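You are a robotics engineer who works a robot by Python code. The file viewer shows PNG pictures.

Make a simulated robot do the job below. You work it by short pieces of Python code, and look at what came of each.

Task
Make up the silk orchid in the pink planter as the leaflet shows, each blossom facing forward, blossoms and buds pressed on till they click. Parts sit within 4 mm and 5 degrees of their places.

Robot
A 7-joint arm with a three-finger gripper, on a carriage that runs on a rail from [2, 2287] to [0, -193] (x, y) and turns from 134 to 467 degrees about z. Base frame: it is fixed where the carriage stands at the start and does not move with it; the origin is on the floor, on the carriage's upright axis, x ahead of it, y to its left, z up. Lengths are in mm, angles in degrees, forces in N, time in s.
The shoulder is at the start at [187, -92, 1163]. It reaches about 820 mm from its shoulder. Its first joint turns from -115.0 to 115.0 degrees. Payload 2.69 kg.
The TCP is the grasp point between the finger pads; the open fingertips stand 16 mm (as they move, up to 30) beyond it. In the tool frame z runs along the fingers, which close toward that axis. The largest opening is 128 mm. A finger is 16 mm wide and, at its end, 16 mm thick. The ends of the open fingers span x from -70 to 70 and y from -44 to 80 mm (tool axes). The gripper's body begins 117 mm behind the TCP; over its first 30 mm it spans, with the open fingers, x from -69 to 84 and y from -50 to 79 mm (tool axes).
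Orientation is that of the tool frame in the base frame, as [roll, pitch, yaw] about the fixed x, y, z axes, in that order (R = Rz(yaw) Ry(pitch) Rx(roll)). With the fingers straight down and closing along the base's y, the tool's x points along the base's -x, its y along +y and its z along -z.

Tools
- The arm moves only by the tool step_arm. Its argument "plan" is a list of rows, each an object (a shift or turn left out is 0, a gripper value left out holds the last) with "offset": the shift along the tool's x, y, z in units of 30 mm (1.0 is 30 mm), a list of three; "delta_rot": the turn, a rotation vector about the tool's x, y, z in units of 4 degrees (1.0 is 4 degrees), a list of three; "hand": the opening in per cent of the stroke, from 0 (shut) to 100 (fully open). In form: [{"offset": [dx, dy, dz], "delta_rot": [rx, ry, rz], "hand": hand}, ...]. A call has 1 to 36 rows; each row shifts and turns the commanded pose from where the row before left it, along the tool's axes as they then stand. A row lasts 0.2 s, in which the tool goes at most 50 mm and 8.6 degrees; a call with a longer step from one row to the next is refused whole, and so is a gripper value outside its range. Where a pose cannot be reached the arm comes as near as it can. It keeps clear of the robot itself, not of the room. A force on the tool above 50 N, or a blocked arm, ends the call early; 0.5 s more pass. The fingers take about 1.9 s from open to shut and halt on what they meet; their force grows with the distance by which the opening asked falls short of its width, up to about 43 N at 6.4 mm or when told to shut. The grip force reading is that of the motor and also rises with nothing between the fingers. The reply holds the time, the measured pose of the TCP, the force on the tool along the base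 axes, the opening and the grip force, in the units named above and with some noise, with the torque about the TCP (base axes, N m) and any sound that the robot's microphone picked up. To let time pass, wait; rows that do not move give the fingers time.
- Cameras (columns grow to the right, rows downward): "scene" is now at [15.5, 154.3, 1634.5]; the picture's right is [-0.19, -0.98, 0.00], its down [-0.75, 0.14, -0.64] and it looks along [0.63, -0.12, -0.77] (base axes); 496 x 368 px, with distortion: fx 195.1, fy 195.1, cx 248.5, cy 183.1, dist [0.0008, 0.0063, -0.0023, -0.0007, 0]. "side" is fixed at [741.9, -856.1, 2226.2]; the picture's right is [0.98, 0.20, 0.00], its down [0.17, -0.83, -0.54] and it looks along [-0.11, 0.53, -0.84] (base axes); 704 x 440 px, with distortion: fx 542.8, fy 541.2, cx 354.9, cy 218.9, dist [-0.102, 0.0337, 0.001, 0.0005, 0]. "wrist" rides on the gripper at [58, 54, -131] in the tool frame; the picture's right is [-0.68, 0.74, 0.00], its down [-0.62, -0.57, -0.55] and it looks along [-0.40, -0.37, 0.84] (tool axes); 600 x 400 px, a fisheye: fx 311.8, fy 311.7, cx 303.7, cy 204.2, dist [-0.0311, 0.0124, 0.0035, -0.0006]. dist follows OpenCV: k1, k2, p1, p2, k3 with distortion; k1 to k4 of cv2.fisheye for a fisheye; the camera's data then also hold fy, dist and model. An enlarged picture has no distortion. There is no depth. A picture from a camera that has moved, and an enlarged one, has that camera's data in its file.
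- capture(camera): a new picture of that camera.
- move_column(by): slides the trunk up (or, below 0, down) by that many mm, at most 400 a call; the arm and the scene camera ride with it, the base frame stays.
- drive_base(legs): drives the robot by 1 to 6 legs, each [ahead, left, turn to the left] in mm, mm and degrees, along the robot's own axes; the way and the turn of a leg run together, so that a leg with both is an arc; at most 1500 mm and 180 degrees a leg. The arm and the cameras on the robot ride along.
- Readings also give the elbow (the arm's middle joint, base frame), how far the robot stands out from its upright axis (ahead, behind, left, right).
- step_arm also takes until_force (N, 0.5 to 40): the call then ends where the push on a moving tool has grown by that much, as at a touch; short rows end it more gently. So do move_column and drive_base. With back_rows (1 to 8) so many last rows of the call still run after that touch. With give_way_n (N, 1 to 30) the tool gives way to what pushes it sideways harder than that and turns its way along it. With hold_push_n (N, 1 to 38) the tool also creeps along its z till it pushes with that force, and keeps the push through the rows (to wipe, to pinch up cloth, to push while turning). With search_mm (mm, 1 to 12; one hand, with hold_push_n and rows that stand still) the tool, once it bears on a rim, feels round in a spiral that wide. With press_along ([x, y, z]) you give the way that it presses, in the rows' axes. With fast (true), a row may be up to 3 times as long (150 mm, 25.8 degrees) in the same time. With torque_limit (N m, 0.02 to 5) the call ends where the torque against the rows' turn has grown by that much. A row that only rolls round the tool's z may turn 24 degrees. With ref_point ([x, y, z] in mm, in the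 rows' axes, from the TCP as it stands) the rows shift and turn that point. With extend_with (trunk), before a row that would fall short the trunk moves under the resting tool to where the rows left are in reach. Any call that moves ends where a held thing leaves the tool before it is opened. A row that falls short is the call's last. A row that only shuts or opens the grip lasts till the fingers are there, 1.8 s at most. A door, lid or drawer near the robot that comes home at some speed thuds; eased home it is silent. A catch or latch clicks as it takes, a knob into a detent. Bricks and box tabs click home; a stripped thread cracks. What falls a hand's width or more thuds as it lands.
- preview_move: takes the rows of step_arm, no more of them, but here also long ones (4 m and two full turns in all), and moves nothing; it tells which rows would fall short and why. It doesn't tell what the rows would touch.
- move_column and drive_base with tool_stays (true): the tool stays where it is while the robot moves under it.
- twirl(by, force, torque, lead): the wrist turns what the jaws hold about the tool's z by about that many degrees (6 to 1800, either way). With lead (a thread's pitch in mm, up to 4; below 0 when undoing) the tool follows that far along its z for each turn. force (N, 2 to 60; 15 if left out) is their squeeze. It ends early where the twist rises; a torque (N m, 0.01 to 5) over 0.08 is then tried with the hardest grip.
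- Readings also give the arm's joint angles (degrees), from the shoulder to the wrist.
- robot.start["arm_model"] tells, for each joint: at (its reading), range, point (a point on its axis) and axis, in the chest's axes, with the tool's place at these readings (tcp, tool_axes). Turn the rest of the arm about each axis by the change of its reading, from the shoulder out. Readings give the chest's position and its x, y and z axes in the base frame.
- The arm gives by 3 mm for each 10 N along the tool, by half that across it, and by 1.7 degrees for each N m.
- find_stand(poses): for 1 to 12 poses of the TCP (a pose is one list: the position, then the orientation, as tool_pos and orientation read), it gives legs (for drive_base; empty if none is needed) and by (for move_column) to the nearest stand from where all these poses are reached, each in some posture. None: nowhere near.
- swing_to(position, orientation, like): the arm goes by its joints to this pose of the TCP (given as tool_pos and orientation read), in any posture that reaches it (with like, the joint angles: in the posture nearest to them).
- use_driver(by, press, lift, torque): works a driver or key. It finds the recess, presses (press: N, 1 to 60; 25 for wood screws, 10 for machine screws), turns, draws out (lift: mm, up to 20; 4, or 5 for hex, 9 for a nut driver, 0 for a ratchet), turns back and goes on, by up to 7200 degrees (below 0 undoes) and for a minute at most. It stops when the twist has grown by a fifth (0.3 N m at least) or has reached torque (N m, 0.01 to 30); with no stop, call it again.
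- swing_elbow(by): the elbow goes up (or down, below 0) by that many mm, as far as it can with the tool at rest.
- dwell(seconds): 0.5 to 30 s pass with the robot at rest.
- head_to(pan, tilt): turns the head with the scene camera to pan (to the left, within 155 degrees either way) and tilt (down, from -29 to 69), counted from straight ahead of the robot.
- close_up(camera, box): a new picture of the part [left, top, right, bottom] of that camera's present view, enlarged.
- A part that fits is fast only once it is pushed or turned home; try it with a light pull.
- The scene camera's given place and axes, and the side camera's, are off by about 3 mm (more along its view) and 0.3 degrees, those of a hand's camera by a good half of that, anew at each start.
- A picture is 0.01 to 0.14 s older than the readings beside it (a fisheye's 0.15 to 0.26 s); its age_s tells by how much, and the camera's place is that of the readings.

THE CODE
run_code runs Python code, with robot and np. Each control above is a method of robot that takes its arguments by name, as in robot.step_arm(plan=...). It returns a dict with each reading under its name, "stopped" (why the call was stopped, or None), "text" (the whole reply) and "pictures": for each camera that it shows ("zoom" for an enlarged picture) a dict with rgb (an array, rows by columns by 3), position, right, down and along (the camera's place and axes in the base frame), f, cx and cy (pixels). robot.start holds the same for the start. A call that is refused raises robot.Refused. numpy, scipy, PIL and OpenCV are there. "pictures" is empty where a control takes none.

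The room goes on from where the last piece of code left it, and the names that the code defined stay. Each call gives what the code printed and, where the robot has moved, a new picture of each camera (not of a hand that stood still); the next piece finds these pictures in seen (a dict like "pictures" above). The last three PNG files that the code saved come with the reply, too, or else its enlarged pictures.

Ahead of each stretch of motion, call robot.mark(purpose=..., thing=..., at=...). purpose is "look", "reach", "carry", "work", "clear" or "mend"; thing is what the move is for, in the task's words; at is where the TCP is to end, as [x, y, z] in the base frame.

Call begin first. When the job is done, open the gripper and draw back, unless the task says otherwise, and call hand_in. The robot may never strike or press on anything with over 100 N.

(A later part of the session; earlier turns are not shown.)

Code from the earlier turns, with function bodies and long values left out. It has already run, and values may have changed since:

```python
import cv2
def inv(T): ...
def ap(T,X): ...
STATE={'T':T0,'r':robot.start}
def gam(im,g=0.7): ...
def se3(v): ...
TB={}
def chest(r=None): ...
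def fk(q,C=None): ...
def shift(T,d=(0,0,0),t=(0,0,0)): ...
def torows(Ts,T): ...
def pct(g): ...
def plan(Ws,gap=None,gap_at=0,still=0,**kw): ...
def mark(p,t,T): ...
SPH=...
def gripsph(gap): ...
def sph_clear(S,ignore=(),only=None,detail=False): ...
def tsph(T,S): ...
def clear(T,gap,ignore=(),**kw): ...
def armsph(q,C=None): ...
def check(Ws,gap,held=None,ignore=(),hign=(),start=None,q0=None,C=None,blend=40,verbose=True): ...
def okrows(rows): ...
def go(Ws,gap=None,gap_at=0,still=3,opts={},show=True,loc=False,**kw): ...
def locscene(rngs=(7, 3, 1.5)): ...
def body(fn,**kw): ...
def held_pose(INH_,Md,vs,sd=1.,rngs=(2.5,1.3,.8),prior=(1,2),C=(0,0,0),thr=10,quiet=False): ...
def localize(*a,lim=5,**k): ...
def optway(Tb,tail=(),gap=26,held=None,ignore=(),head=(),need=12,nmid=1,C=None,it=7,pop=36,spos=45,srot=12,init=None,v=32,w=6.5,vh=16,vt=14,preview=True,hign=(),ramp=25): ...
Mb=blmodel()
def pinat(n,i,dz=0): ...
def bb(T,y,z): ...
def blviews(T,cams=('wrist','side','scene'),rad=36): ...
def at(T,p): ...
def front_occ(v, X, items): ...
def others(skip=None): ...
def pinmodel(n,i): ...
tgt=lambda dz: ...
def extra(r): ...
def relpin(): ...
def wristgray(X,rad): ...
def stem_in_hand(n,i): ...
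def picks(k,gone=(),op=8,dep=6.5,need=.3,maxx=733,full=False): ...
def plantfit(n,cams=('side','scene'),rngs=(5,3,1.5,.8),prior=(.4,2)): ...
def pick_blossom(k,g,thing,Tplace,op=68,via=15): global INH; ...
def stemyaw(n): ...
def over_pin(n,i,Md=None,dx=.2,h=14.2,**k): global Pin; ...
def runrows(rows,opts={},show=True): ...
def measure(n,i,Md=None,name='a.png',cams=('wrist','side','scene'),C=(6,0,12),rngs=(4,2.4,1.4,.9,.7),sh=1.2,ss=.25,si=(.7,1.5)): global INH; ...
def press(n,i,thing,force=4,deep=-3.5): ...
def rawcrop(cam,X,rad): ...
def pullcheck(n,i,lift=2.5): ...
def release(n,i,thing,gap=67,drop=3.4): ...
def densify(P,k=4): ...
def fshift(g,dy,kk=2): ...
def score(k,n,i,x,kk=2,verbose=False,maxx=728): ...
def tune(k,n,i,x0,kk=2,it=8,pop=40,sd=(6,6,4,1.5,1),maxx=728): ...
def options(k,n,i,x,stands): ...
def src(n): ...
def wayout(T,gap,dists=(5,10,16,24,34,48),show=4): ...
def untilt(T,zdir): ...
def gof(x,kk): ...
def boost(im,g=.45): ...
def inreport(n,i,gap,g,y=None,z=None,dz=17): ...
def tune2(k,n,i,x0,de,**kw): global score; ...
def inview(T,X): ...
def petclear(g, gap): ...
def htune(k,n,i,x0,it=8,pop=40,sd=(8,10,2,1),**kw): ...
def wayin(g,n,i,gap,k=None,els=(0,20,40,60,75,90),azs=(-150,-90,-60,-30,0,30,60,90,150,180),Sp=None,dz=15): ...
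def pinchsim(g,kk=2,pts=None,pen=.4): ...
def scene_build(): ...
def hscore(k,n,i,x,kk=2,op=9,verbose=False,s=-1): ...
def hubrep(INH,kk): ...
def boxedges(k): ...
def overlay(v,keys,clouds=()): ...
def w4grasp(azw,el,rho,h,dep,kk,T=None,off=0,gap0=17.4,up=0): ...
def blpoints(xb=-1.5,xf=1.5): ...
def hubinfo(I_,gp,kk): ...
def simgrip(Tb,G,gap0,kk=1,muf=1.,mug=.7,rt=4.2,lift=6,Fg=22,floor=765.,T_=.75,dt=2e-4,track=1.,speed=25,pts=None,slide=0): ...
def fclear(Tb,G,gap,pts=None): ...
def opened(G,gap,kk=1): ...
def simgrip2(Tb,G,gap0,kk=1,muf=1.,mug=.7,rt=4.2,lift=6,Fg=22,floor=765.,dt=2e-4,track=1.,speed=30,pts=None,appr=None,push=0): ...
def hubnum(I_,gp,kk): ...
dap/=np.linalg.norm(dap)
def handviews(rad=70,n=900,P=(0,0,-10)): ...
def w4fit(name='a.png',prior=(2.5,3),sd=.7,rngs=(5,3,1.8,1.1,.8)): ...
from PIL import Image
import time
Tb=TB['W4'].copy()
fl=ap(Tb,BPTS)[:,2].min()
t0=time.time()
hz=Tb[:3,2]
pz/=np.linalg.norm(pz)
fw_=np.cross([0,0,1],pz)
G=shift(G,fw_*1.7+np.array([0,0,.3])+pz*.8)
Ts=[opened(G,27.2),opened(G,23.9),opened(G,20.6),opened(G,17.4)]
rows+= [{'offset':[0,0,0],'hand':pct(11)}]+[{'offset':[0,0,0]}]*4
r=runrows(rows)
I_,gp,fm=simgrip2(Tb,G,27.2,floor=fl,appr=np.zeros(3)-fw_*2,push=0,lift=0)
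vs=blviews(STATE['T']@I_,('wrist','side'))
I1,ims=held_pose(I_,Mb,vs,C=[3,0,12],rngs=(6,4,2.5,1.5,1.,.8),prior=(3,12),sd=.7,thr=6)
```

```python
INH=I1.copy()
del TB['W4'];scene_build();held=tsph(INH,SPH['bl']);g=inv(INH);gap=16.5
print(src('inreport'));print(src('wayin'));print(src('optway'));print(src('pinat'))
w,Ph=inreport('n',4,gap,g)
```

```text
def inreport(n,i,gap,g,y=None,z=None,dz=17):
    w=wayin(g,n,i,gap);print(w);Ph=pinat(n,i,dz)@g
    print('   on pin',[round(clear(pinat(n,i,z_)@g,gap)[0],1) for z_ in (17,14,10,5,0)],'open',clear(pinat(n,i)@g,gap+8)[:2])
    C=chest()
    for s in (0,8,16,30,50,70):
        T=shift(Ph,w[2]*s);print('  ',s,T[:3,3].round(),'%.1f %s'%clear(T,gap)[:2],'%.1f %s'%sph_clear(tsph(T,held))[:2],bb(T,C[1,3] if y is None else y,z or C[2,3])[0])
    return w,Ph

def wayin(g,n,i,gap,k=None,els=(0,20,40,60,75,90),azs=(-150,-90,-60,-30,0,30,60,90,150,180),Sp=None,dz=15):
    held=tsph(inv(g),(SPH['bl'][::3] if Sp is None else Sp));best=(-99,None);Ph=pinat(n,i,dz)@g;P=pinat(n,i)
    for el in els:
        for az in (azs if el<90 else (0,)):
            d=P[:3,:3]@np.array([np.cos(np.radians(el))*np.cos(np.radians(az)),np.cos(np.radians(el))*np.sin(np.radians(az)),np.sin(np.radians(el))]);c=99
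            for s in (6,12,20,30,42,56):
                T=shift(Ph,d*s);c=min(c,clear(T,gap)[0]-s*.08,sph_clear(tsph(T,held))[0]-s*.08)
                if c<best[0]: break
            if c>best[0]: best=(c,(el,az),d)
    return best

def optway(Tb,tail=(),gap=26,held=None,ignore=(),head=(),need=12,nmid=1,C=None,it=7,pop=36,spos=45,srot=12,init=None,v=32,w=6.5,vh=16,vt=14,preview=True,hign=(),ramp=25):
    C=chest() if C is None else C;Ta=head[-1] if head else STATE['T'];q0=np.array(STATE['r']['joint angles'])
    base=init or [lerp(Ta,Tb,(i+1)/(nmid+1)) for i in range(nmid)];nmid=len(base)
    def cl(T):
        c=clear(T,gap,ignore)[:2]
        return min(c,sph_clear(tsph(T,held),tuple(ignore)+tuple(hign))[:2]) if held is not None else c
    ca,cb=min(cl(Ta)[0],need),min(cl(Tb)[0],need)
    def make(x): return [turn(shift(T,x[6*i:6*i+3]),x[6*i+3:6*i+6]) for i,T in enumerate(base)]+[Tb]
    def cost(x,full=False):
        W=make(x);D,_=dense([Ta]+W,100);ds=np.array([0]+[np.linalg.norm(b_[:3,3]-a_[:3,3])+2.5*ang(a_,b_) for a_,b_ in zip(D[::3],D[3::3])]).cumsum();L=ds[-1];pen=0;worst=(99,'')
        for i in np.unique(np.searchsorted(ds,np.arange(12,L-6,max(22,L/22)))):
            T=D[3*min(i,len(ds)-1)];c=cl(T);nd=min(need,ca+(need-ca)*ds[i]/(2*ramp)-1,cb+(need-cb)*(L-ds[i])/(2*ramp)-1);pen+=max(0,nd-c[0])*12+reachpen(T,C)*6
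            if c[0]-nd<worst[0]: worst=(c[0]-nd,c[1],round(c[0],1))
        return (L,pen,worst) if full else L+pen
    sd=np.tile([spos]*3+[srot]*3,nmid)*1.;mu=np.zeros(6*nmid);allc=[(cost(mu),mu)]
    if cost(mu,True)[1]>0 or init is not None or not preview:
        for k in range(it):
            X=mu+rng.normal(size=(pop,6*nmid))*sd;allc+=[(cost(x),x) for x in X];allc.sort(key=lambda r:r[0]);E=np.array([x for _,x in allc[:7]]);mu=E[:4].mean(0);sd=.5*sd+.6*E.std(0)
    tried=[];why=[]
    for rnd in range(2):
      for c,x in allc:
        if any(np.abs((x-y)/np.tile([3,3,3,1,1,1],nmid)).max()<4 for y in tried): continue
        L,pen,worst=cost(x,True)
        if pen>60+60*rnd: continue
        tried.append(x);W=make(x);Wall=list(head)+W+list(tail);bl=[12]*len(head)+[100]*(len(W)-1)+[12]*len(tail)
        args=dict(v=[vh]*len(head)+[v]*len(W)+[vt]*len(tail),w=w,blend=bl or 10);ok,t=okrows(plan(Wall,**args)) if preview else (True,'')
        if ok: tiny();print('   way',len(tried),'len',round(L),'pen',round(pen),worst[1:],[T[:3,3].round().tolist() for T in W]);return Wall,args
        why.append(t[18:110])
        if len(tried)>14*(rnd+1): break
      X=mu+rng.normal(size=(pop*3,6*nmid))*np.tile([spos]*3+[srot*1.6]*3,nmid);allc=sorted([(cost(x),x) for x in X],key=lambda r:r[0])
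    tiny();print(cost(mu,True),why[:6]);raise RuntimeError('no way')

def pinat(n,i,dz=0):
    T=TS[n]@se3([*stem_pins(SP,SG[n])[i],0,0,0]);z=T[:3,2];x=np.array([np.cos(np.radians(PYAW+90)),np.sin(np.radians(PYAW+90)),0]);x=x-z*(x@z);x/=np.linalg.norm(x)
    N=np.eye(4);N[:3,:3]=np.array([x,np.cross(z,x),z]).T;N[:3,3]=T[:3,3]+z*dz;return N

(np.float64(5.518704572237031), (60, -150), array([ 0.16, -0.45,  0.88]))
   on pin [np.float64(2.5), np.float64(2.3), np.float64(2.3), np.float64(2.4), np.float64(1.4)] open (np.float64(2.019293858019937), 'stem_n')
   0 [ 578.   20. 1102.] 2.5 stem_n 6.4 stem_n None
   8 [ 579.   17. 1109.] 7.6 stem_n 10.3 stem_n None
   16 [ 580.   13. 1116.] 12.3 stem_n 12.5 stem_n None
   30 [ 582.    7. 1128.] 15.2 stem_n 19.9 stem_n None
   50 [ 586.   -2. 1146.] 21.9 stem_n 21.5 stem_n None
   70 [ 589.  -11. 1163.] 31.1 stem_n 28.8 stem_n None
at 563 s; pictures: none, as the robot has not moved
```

```python
T0=STATE['T'].copy();dap=np.array(dap)/np.linalg.norm(dap)
T1=shift(T0,[-1,-2,3.]);T2_=shift(T1,dap*110)
for s in (0,5,10,15,20,30,45,60,80,110):
    T_=shift(T1,dap*s);print(s,T_[:3,3].round(),'%.1f %s'%clear(T_,gap)[:2],'%.1f %s'%sph_clear(tsph(T_,held))[:2],'%.1f %s'%sph_clear(tsph(T_,held),('leaflet','table'))[:2])
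for dz in range(0,330,30):
    T_=shift(T2_,[0,0,dz]);print('up',dz,'%.1f %s'%clear(T_,gap)[:2],'%.1f %s'%sph_clear(tsph(T_,held))[:2])
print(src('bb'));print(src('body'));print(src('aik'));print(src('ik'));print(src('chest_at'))
for z in (1000,1075,1150,1225,1300):
    print(z,bb(Ph,-169,z),bb(pinat('n',4)@g,-169,z))
print(ap(Ph,[0,0,-280]))
```

```text
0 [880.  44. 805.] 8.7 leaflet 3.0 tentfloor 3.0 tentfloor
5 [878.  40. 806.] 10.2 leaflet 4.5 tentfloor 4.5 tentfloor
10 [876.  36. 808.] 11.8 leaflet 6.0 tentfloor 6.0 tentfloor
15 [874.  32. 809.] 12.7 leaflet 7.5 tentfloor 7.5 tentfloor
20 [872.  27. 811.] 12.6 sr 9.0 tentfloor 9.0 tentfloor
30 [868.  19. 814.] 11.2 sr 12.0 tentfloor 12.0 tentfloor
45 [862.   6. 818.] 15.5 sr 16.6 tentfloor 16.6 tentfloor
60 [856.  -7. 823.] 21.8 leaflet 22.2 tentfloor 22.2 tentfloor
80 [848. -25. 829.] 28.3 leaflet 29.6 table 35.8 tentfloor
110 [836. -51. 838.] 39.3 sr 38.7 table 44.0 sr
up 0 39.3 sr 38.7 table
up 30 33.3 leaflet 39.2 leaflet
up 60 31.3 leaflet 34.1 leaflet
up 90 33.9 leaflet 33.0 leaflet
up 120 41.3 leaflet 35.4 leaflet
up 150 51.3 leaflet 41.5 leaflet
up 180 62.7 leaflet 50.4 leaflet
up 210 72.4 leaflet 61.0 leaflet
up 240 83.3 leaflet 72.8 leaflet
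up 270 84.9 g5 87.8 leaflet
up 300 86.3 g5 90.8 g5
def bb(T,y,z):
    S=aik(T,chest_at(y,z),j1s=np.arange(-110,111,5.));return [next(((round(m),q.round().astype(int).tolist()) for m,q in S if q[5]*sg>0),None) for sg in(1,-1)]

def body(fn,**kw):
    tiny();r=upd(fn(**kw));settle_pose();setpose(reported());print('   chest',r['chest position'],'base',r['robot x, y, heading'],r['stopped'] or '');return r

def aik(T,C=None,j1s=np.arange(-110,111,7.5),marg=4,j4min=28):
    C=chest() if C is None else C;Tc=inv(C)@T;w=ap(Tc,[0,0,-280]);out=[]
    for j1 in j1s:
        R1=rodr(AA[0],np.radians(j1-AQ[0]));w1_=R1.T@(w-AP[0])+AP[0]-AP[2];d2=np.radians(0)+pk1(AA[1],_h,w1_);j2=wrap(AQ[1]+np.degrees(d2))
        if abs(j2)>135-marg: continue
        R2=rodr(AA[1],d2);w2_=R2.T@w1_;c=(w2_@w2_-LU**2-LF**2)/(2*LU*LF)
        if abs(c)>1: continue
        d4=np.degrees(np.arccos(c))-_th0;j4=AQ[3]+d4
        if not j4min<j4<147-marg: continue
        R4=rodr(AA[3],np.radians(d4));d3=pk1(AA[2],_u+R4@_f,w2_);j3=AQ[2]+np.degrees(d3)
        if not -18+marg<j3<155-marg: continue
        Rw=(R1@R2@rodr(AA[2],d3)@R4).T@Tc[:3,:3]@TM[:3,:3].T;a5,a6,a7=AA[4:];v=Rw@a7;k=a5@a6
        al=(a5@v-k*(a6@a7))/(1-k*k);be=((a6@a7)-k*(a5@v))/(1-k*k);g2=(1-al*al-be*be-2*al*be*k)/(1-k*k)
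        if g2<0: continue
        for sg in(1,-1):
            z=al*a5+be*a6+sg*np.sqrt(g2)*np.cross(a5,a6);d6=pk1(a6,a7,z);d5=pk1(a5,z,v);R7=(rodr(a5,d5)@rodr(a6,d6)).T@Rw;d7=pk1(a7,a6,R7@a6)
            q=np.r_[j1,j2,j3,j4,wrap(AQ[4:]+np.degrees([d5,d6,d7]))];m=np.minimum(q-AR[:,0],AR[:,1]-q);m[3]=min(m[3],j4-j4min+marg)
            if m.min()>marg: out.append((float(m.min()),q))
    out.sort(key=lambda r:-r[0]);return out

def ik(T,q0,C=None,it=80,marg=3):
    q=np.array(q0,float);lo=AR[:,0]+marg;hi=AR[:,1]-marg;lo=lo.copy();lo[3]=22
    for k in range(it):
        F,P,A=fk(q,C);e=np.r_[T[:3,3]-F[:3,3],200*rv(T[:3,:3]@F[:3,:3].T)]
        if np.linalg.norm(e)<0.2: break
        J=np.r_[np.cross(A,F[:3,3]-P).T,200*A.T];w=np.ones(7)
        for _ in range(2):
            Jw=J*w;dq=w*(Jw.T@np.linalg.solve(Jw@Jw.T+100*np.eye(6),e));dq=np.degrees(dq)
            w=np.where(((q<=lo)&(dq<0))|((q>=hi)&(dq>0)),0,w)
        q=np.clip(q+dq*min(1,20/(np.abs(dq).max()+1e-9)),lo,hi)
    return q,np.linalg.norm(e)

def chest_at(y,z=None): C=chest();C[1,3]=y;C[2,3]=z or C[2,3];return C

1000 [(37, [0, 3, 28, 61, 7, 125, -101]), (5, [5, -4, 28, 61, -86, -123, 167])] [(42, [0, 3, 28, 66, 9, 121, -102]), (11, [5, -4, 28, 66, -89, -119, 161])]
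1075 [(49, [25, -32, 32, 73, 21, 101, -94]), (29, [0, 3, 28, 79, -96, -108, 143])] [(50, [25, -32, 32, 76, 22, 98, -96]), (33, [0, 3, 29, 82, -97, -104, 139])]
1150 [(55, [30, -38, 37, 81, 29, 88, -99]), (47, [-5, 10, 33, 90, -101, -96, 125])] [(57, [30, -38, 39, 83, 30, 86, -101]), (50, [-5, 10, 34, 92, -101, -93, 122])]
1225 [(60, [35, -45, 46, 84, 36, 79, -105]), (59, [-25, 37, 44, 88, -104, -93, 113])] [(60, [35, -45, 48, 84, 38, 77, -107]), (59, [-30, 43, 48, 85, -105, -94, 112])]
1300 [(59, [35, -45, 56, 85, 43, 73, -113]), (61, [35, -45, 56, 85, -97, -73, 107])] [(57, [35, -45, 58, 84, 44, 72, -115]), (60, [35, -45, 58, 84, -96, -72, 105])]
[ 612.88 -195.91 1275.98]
at 563 s; pictures: none, as the robot has not moved
```

```python
mark('carry','white blossom',pinat('n',4)@g)
r=go([T1,shift(T1,dap*30),T2_],v=[10,16,30],blend=[3,20],opts={},still=1)
print(r['finger_gap'],r['gripper_force'])
if not r['stopped'] and r['finger_gap']>15.5:
    print(check([shift(STATE['T'],[0,0,1])],gap,held))
    vs=blviews(STATE['T']@INH,('wrist','side','scene'));print([v['cam'] for v in vs])
    I1,ims=held_pose(INH,Mb,vs,C=[3,0,12],rngs=(4,2.5,1.5,1.,.8),prior=(2,6),sd=1,thr=6)
    hubrep(I1,1)
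    Image.fromarray(np.hstack([cv2.resize(i,(500,500)) for i in ims])).save('a.png')
```

```text
t 564.9 pos [835.6, -51.1, 837.5] F [1.1, 0.3, -0.8] M [0.02, 0.0, 0.0] gap 16.5 gf 24.8 q [-21, 37, 66, 45, 49, 77, 74] 
   pose [835.68 -50.84 838.23] err [ 0.17 -0.23  0.22] [-0.01  0.04  0.03]
16.5 24.8
  leg 0 {'hand': (39.3, 'sr', 0.0), 'held': (38.9, 'table', 0.0)}
  ik err 0.0 q [-22.  38.  66.  46.  50.  77.  74.]
[-21.93  37.61  65.83  45.67  49.53  76.7   74.32]
['wrist', 'side', 'scene']
   held: in hand [-0.39  0.02  0.12 -0.19  0.34 -0.66] hand [ 0.21 -0.49 -0.06  0.02 -0.02  0.01] sd [0.59 0.14 0.29 0.5  0.86 0.8  0.34 0.21 0.6 ] med 0.32 137
   (depth, height on hub, axis distance) per finger [(np.float64(10.0), np.float64(6.9), np.float64(13.9)), (np.float64(6.0), np.float64(0.2), np.float64(13.7))] e 36.4 az 20.3
at 565 s; pictures: scene, wrist, side, z.png, a.png
```

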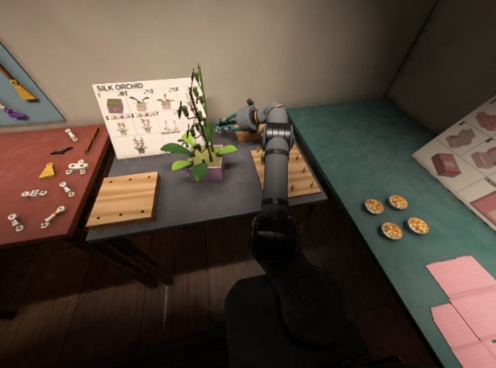

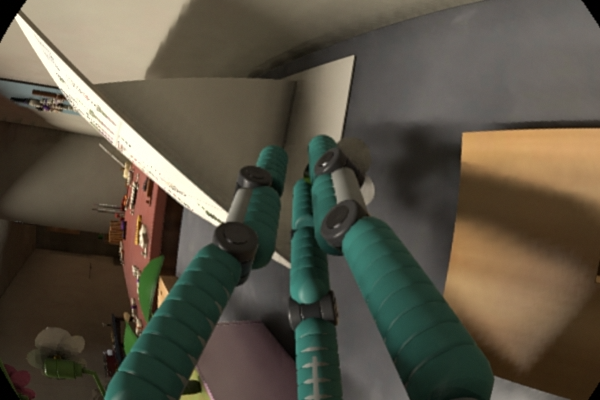

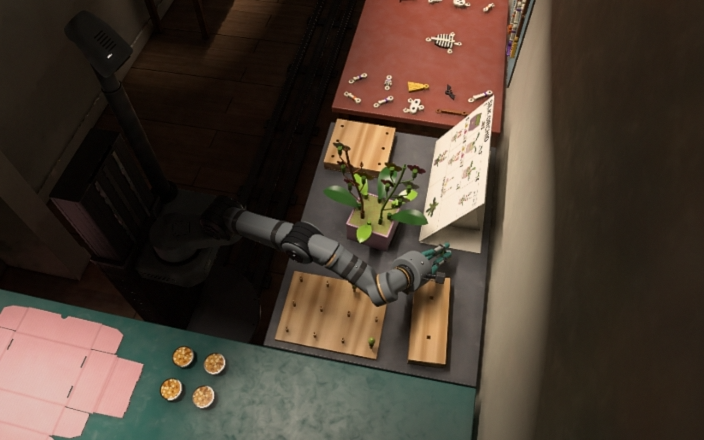

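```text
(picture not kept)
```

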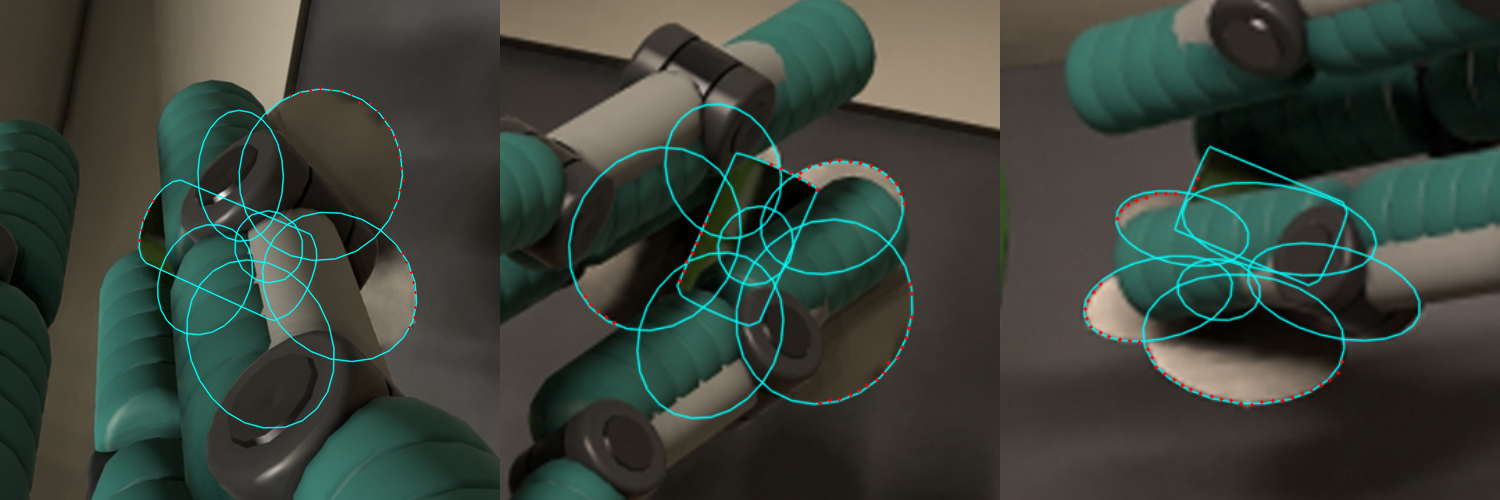

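```python
INH=I1.copy();held=tsph(INH,SPH['bl']);g=inv(INH)
q0=np.array(STATE['r']['joint angles']);C0=chest()
for dz in range(0,340,40):
    C=C0.copy();C[2,3]+=dz;T_=shift(STATE['T'],[0,0,dz]);print(dz,'%.1f %s'%sph_clear(armsph(q0,C))[:2],'%.1f %s'%clear(T_,gap)[:2],'%.1f %s'%sph_clear(tsph(T_,held))[:2])
w,Ph=inreport('n',4,gap,g,z=1240)
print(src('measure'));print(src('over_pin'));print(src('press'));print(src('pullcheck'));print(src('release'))
```

```text
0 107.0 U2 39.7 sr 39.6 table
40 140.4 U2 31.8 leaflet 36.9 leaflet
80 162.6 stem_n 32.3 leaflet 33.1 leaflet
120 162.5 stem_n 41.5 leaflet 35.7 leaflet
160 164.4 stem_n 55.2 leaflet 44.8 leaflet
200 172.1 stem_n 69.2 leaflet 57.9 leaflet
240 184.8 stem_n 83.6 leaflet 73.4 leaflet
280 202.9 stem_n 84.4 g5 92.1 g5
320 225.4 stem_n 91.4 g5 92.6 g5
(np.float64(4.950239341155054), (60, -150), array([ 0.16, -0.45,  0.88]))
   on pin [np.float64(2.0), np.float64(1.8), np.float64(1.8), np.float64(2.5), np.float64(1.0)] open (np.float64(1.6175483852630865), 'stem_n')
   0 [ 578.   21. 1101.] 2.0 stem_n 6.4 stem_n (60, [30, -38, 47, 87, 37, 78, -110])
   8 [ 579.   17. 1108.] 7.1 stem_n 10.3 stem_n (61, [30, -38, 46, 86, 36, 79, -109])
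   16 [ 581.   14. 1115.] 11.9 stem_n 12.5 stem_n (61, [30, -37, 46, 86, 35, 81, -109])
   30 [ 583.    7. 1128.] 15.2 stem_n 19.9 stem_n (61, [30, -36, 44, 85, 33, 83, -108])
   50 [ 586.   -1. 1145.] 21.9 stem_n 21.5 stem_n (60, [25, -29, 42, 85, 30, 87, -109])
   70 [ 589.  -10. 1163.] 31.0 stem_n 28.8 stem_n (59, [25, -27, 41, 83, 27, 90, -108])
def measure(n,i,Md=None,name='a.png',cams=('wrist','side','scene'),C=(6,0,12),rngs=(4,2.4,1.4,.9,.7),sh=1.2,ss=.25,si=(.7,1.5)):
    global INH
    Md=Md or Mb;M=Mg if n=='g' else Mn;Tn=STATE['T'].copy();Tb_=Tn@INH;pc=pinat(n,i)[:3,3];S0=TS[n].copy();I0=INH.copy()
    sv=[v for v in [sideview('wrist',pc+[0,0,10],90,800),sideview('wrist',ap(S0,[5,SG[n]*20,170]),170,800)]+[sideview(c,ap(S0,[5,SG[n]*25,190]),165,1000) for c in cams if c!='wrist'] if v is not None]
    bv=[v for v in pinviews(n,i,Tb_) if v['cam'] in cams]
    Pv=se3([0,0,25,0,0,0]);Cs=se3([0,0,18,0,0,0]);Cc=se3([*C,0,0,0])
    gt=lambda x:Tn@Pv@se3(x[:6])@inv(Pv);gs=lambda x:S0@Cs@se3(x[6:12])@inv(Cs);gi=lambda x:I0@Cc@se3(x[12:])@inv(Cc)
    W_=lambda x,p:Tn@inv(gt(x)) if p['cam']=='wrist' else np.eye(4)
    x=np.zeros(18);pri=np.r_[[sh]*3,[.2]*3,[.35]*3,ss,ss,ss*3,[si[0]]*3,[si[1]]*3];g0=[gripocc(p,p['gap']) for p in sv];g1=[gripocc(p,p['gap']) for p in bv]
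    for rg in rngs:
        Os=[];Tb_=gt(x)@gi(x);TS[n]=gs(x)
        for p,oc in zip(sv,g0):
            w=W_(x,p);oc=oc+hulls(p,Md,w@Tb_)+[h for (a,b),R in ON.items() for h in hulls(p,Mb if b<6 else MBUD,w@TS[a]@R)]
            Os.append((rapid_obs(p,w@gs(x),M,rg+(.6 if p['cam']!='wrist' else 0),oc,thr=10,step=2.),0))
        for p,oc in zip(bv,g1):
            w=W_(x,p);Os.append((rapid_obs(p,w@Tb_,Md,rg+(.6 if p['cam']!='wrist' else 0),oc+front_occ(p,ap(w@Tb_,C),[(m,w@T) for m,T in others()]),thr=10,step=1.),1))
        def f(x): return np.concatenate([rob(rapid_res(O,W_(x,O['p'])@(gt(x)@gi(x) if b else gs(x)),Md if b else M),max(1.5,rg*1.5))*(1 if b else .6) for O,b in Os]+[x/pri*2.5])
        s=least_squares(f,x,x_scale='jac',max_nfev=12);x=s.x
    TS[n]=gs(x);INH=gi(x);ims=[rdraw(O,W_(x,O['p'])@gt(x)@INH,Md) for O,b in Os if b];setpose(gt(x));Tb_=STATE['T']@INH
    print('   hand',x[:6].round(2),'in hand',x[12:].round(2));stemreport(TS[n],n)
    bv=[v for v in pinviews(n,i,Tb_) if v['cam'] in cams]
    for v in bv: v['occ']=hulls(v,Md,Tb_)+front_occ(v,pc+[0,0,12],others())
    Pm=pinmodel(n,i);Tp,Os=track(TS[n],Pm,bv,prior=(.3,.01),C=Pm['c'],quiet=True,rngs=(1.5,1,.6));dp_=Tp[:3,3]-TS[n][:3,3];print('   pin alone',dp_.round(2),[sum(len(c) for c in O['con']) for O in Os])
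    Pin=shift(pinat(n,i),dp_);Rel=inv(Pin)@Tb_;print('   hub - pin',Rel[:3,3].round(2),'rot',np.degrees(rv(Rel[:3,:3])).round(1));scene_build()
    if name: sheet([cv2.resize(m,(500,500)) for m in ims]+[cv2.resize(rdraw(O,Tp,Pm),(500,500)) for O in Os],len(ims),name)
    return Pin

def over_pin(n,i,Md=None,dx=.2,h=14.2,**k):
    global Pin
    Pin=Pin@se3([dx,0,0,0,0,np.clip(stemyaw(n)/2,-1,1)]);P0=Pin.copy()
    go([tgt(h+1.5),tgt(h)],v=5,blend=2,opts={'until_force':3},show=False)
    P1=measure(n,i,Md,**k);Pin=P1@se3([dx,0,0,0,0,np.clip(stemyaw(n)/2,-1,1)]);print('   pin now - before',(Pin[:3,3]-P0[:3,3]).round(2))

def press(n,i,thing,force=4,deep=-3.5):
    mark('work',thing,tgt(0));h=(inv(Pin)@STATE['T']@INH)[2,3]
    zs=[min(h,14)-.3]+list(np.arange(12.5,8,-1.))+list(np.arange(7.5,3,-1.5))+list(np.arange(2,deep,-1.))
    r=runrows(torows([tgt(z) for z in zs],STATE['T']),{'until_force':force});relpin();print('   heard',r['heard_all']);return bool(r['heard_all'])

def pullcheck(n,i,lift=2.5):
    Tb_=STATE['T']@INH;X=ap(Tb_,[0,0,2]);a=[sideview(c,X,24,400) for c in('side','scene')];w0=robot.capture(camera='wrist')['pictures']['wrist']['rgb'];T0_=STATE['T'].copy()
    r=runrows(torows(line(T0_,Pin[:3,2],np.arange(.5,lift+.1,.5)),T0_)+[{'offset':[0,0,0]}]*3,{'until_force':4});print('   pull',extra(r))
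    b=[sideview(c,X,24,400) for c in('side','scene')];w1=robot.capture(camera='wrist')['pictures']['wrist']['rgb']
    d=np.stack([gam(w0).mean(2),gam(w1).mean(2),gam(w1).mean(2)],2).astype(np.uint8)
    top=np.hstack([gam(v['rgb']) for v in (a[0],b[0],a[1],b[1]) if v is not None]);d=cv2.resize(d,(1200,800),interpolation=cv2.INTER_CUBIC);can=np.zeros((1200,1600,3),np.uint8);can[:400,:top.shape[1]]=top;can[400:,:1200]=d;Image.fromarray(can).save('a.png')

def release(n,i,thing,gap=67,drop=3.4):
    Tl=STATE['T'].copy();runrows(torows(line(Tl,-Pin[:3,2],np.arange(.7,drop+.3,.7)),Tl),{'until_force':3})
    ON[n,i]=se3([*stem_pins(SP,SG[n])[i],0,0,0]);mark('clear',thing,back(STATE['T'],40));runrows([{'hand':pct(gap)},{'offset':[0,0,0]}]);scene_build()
at 565 s; pictures: none, as the robot has not moved
```

```python
mark('carry','white blossom',pinat('n',4)@g)
r=body(robot.move_column,by=315)
locscene();localize()
Tf=shift(Ph,w[2]*70);Te=shift(Ph,w[2]*30)
q0=np.array(STATE['r']['joint angles']);q1=np.array(bb(Tf,chest()[1,3],chest()[2,3])[0][1],float);print(q0,q1)
for s in np.linspace(0,1,9):
    F=fk(q0+(q1-q0)*s)[0];print(round(s,2),F[:3,3].round(),F[:3,2].round(2),'%.1f %s'%clear(F,gap)[:2])
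```

```text
t 569.0 pos [836.6, -50.9, 1151.3] F [0.2, -0.1, -0.6] M [-0.02, 0.0, 0.0] gap 16.5 gf 25.1 q [-21, 37, 66, 46, 49, 77, 74] 
   chest [-0.9, -169.5, 1239.2] base [-0.6, -168.9, -0.7] 
   head camera offset [ 0.66 -0.22  0.96 -0.    0.06  0.03] med 0.23 428
   seen: shift [-2.07  0.14 -3.05] [ 0.07 -0.14  0.01] sd [0.78 0.65 0.98] n 113 / 118 br:29 lr:11 sr:73
[-21.4  37.1  65.9  45.6  49.4  76.9  74.3] [  25.  -27.   40.   83.   27.   91. -108.]
0.0 [ 836.  -51. 1152.] [ 0.52  0.74 -0.43] 90.0 g5
0.12 [ 819.  -38. 1153.] [ 0.44  0.77 -0.46] 75.6 g5
0.25 [ 797.  -27. 1154.] [ 0.36  0.79 -0.49] 55.4 g5
0.38 [ 772.  -18. 1156.] [ 0.28  0.81 -0.52] 27.5 g5
0.5 [ 742.  -12. 1158.] [ 0.2   0.82 -0.54] 9.3 g5
0.62 [ 709.   -8. 1160.] [ 0.12  0.82 -0.56] -8.3 stem_g
0.75 [ 673.   -7. 1163.] [ 0.04  0.81 -0.58] -4.1 stem_g
0.88 [ 633.   -8. 1165.] [-0.05  0.8  -0.6 ] 35.8 stem_g
1.0 [ 590.  -11. 1169.] [-0.13  0.78 -0.61] 33.5 stem_n
at 569 s; pictures: scene, wrist, side, z.png
```

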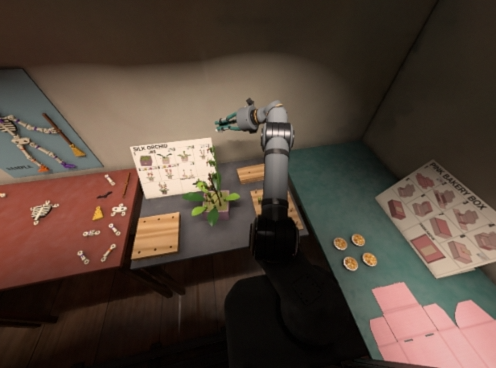

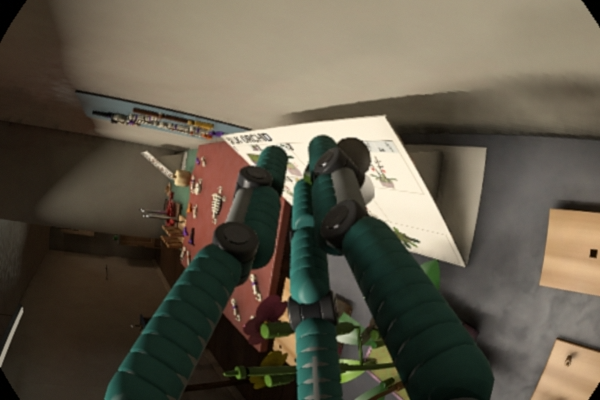

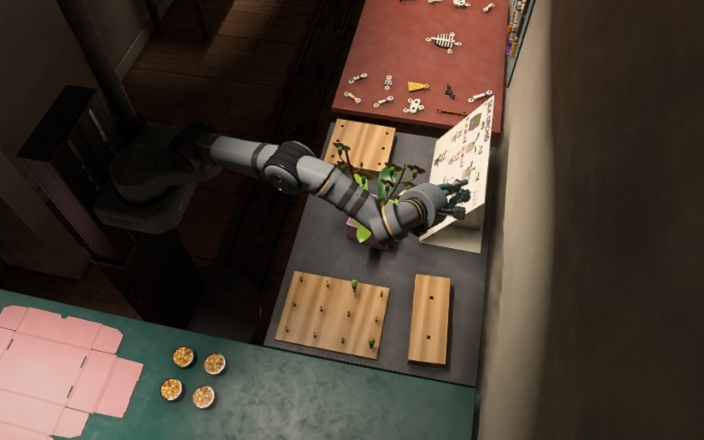

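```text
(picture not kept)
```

```python
init=[at(fk(q0+(q1-q0)*.36)[0],[760,-62,1172]),at(fk(q0+(q1-q0)*.72)[0],[665,-62,1182])]
W,args=optway(Tf,[Te],gap,held,need=30,init=init,spos=15,srot=4)
q=check(W,gap,held,blend=100)
print(len(plan(W,**args)))
```

```text
way 1 len 720 pen 0 ('stem_g', np.float64(29.4)) [[736.0, -50.0, 1170.0], [673.0, -71.0, 1180.0], [589.0, -10.0, 1163.0]]
  leg 0 {}
  leg 1 {'hand': (31.6, 'stem_g', 1.29), 'held': (29.3, 'stem_g', 1.88)}
  leg 2 {'hand': (39.7, 'stem_g', 2.24), 'held': (30.6, 'stem_g', 2.01)}
  leg 3 {'hand': (15.2, 'stem_n', 4.0), 'held': (19.8, 'stem_n', 3.78)}
  ik err 0.1 q [ -37.   54.   50.   74.   11.  106. -125.]
33
at 569 s; pictures: scene, wrist, side, z.png
```

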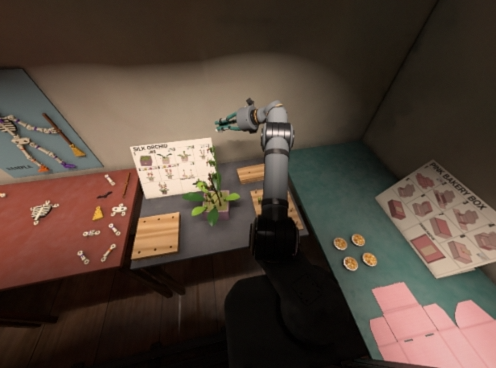

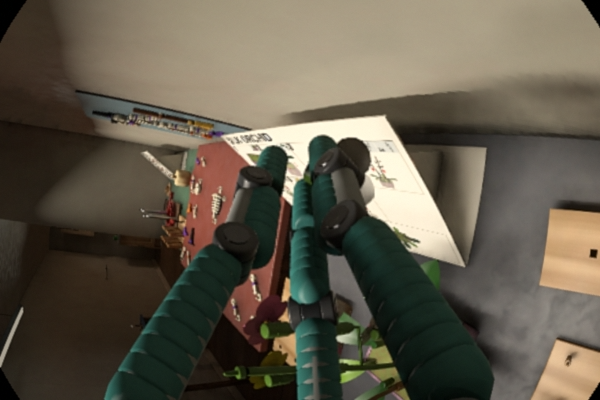

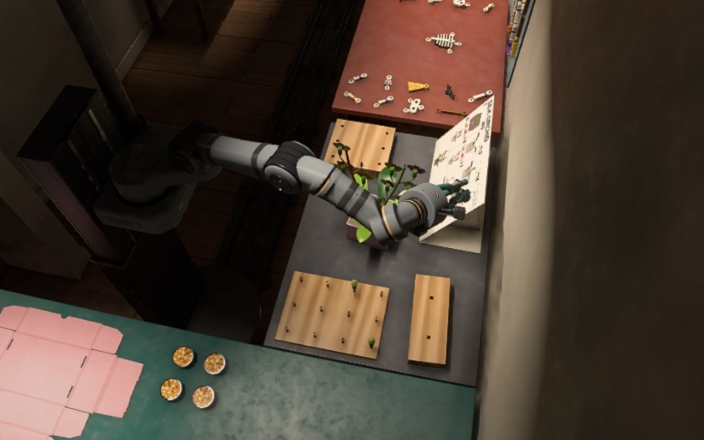

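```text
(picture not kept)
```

```python
r=go(W,loc=True,**args)
print(r['finger_gap'],r['gripper_force'])
Pin=measure('n',4)
hubrep(INH,1)
```

```text
t 576.3 pos [585.9, 7.4, 1130.4] F [0.04, 0.32, -0.16] M [0.0, 0.0, -0.02] gap 16.5 gf 24.4 q [-36, 51, 49, 74, 12, 106, -124] 
   seen: shift [0.72 1.88 2.43] [ 0.25  0.09 -0.17] sd [0.57 0.7  0.3 ] n 241 / 252 lr:133 lr1:11 lr2:8 lr4:24 sr:65
   pose [ 584.1     9.08 1130.97] err [1.24 1.67 3.17] [ 0.28  0.15 -0.27]
16.5 24.4
   hand [ 0.08 -0.09  0.71 -0.23 -0.18  0.09] in hand [-0.88 -0.1   0.56 -0.35 -0.13 -0.36]
n foot-hole [ -0.03  -1.08 -36.13] rot err [-1.54 -0.77  1.56]
   pin alone [ 0.26 -0.12  0.48] [29, 0, 19]
   hub - pin [-11.09  -8.15  45.87] rot [ 0.1 -0.5 -0.6]
   (depth, height on hub, axis distance) per finger [(np.float64(11.2), np.float64(7.1), np.float64(13.7)), (np.float64(7.0), np.float64(0.1), np.float64(13.9))] e 36.4 az 20.9
at 576 s; pictures: scene, wrist, side, z.png, a.png
```

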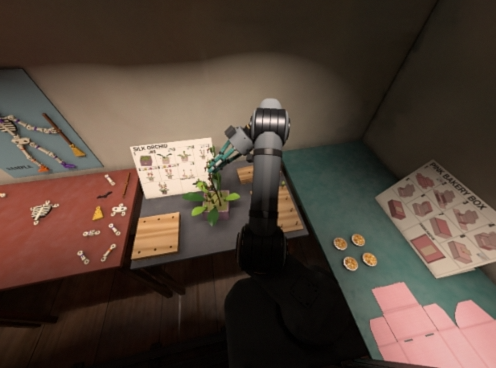

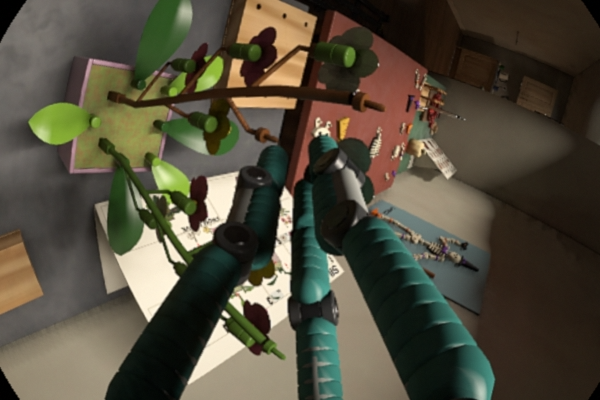

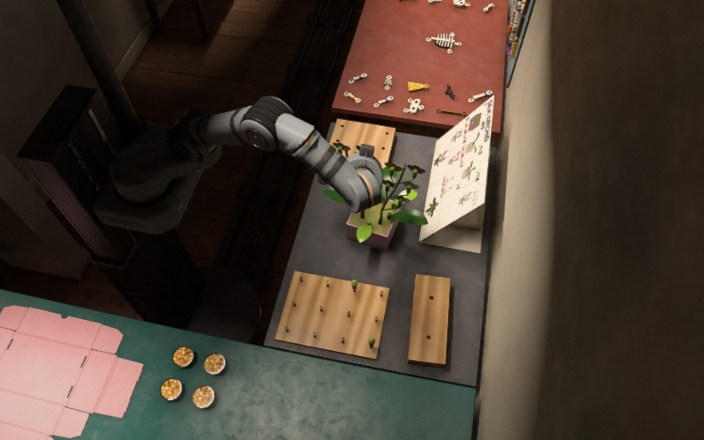

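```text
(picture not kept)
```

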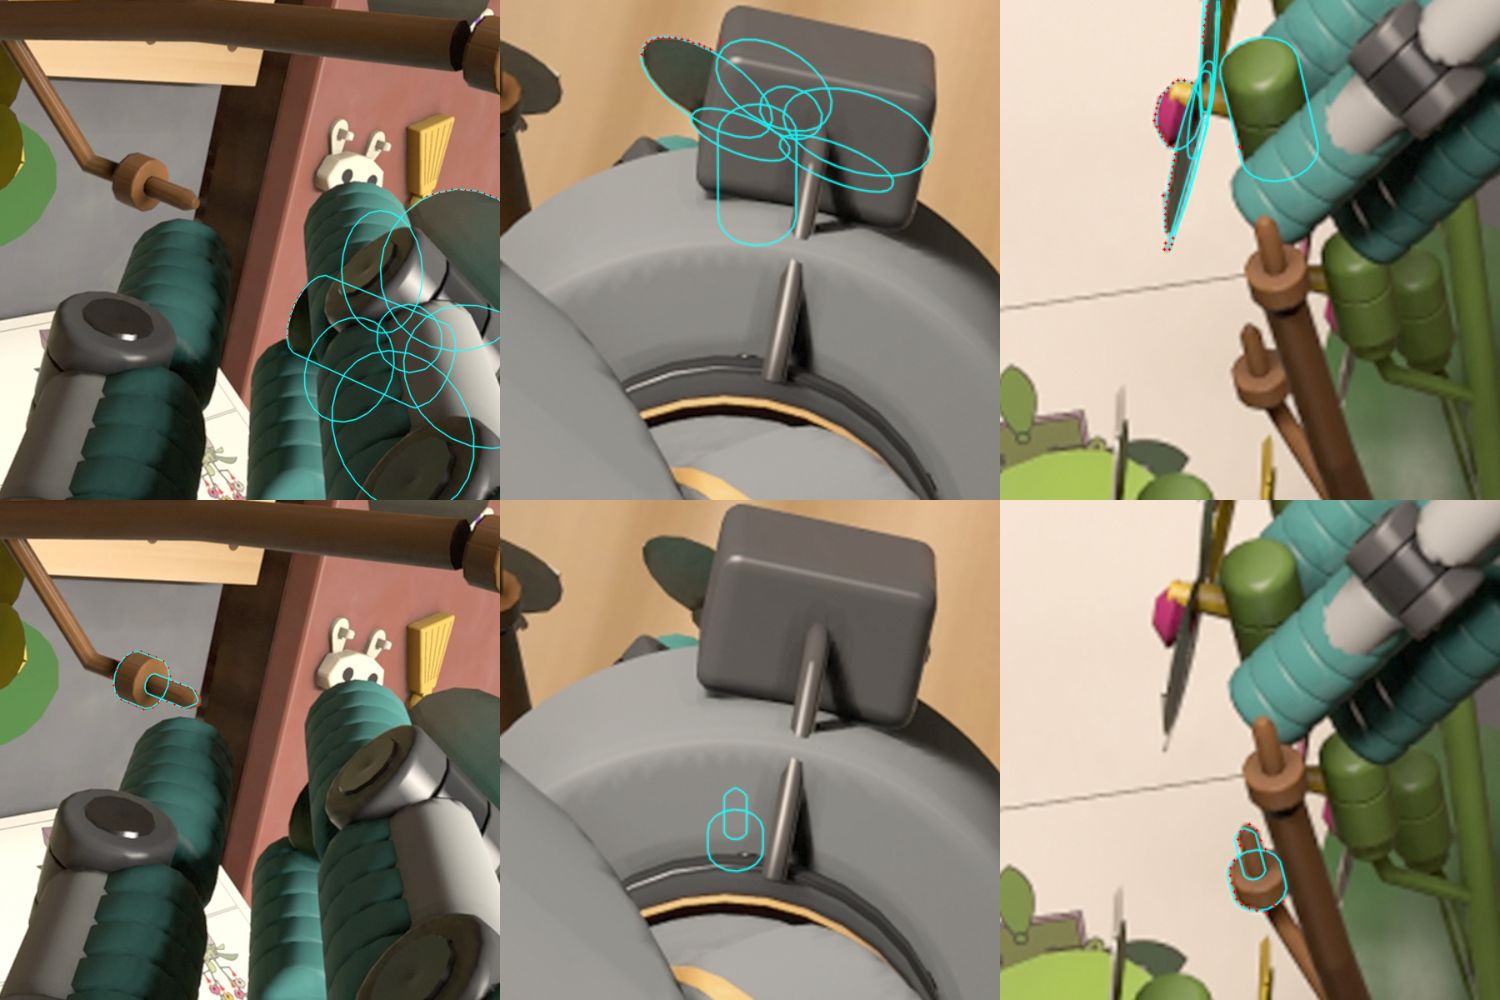

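```python
g=inv(INH);held=tsph(INH,SPH['bl'])
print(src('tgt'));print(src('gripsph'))
for z in (30,22,17,14,12,10,7,5,3,0,-1):
    T_=tgt(z);S=tsph(T_,gripsph(gap));c=clear(T_,gap);print(z,c,inv(Pin)[:3]@np.r_[S[c[2],:3],1],S[c[2],3])
for yaw in (-4,-2,0,2,4):
    T_=Pin@se3([0,0,0,0,0,yaw])@g;print(yaw,clear(T_,gap),clear(shift(T_,[0,0,14]),gap))
```

```text
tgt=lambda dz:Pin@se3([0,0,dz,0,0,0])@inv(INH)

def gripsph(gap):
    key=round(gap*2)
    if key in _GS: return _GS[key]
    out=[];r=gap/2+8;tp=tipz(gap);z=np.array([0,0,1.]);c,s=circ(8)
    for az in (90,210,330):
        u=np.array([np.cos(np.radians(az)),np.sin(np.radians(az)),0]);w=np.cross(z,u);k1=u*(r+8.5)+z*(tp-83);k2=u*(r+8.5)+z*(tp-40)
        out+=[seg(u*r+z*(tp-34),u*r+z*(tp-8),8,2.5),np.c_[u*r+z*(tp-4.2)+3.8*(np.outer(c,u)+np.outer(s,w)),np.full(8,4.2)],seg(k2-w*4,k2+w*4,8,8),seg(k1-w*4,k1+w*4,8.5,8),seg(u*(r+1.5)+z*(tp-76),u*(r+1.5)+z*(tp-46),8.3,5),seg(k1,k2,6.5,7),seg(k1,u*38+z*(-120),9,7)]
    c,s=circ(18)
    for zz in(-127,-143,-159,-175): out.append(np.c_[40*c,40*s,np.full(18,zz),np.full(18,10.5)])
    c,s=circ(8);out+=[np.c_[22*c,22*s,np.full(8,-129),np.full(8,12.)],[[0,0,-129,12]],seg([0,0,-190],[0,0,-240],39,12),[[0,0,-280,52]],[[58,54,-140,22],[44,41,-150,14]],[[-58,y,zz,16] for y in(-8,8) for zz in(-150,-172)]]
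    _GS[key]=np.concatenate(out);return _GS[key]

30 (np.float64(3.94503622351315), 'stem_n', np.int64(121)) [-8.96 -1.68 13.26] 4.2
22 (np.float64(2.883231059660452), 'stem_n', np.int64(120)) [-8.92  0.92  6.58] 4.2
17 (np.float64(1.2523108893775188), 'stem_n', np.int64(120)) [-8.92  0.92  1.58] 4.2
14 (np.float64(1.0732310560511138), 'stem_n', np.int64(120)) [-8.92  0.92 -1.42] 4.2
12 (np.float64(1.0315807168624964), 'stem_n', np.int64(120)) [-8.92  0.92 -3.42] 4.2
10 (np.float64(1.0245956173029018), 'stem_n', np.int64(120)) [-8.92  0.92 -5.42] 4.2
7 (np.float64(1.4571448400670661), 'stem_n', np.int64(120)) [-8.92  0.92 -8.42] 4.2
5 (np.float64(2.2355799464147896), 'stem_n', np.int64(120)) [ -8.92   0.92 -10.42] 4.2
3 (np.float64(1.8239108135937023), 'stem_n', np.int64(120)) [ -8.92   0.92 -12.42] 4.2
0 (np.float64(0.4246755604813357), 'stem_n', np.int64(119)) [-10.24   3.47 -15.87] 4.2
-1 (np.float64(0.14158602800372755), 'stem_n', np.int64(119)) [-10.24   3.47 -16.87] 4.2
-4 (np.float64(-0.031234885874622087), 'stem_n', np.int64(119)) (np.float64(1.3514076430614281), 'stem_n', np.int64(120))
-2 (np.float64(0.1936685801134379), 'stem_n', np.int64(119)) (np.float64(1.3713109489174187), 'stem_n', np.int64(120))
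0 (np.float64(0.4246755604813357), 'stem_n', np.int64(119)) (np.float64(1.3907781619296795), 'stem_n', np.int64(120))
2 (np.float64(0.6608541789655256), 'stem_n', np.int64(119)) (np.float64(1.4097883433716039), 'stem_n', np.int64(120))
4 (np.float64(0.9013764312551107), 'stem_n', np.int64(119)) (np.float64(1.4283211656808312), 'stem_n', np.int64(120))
at 576 s; pictures: none, as the robot has not moved
```

```python
Pin=Pin@se3([0,0,0,0,0,np.clip(stemyaw('n')/2,-1,1)]);P0=Pin.copy()
Wl=[Pin@se3([-6,-2,24,0,0,0])@g,Pin@se3([-2.2,0,15.5,0,0,0])@g]
check(Wl,gap,held,blend=6)
r=go(Wl,v=[8,4],blend=6,opts={'until_force':3})
P1=measure('n',4);print((P1[:3,3]-P0[:3,3]).round(2));hubrep(INH,1)
```

```text
leg 0 {'hand': (10.6, 'stem_n', 0.79), 'held': (10.8, 'stem_n', 0.79)}
  leg 1 {'hand': (3.2, 'stem_n', 2.0), 'held': (4.6, 'stem_n', 2.0)}
  ik err 0.1 q [ -38.   52.   52.   76.   13.  102. -126.]
t 578.8 pos [580.3, 15.4, 1101.1] F [-0.2, -0.08, -0.19] M [-0.02, -0.01, 0.0] gap 16.5 gf 24.4 q [-37, 52, 52, 75, 12, 102, -125] 
   pose [ 578.6    18.95 1099.86] err [ 0.06 -0.04  0.05] [-0.04  0.01  0.01]
   hand [ 0.37  0.59 -1.64 -0.04  0.13  0.12] in hand [ 0.17 -0.09 -0.23  0.81 -0.09 -0.07]
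n foot-hole [ -0.01  -0.98 -36.16] rot err [-1.51 -0.82  1.25]
   pin alone [ 0.45 -0.08  0.17] [14, 0, 3]
   hub - pin [-3.55  0.27 16.69] rot [1.  0.1 0.7]
[ 0.14  0.08 -0.33]
   (depth, height on hub, axis distance) per finger [(np.float64(10.8), np.float64(7.0), np.float64(13.8)), (np.float64(6.9), np.float64(0.5), np.float64(13.9))] e 36.8 az 20.5
at 579 s; pictures: scene, wrist, side, z.png, a.png
```

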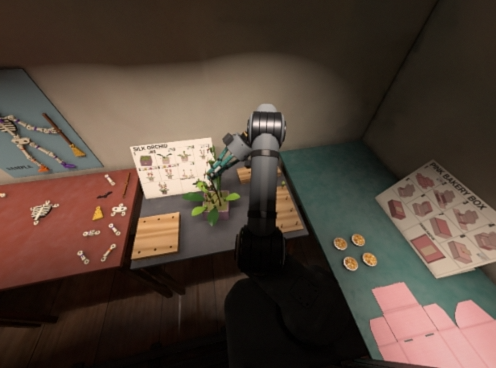

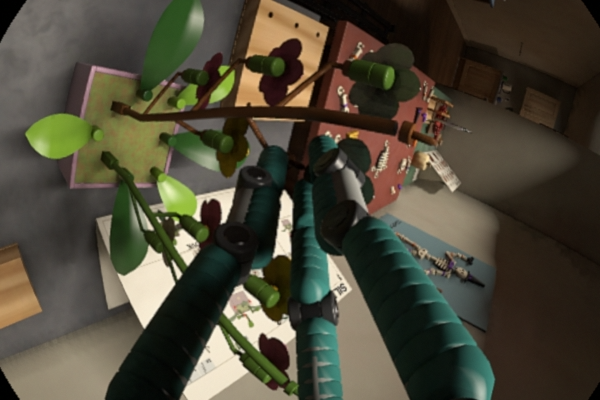

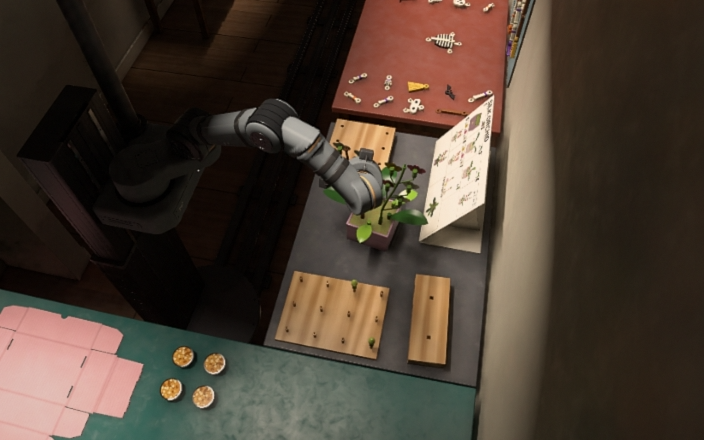

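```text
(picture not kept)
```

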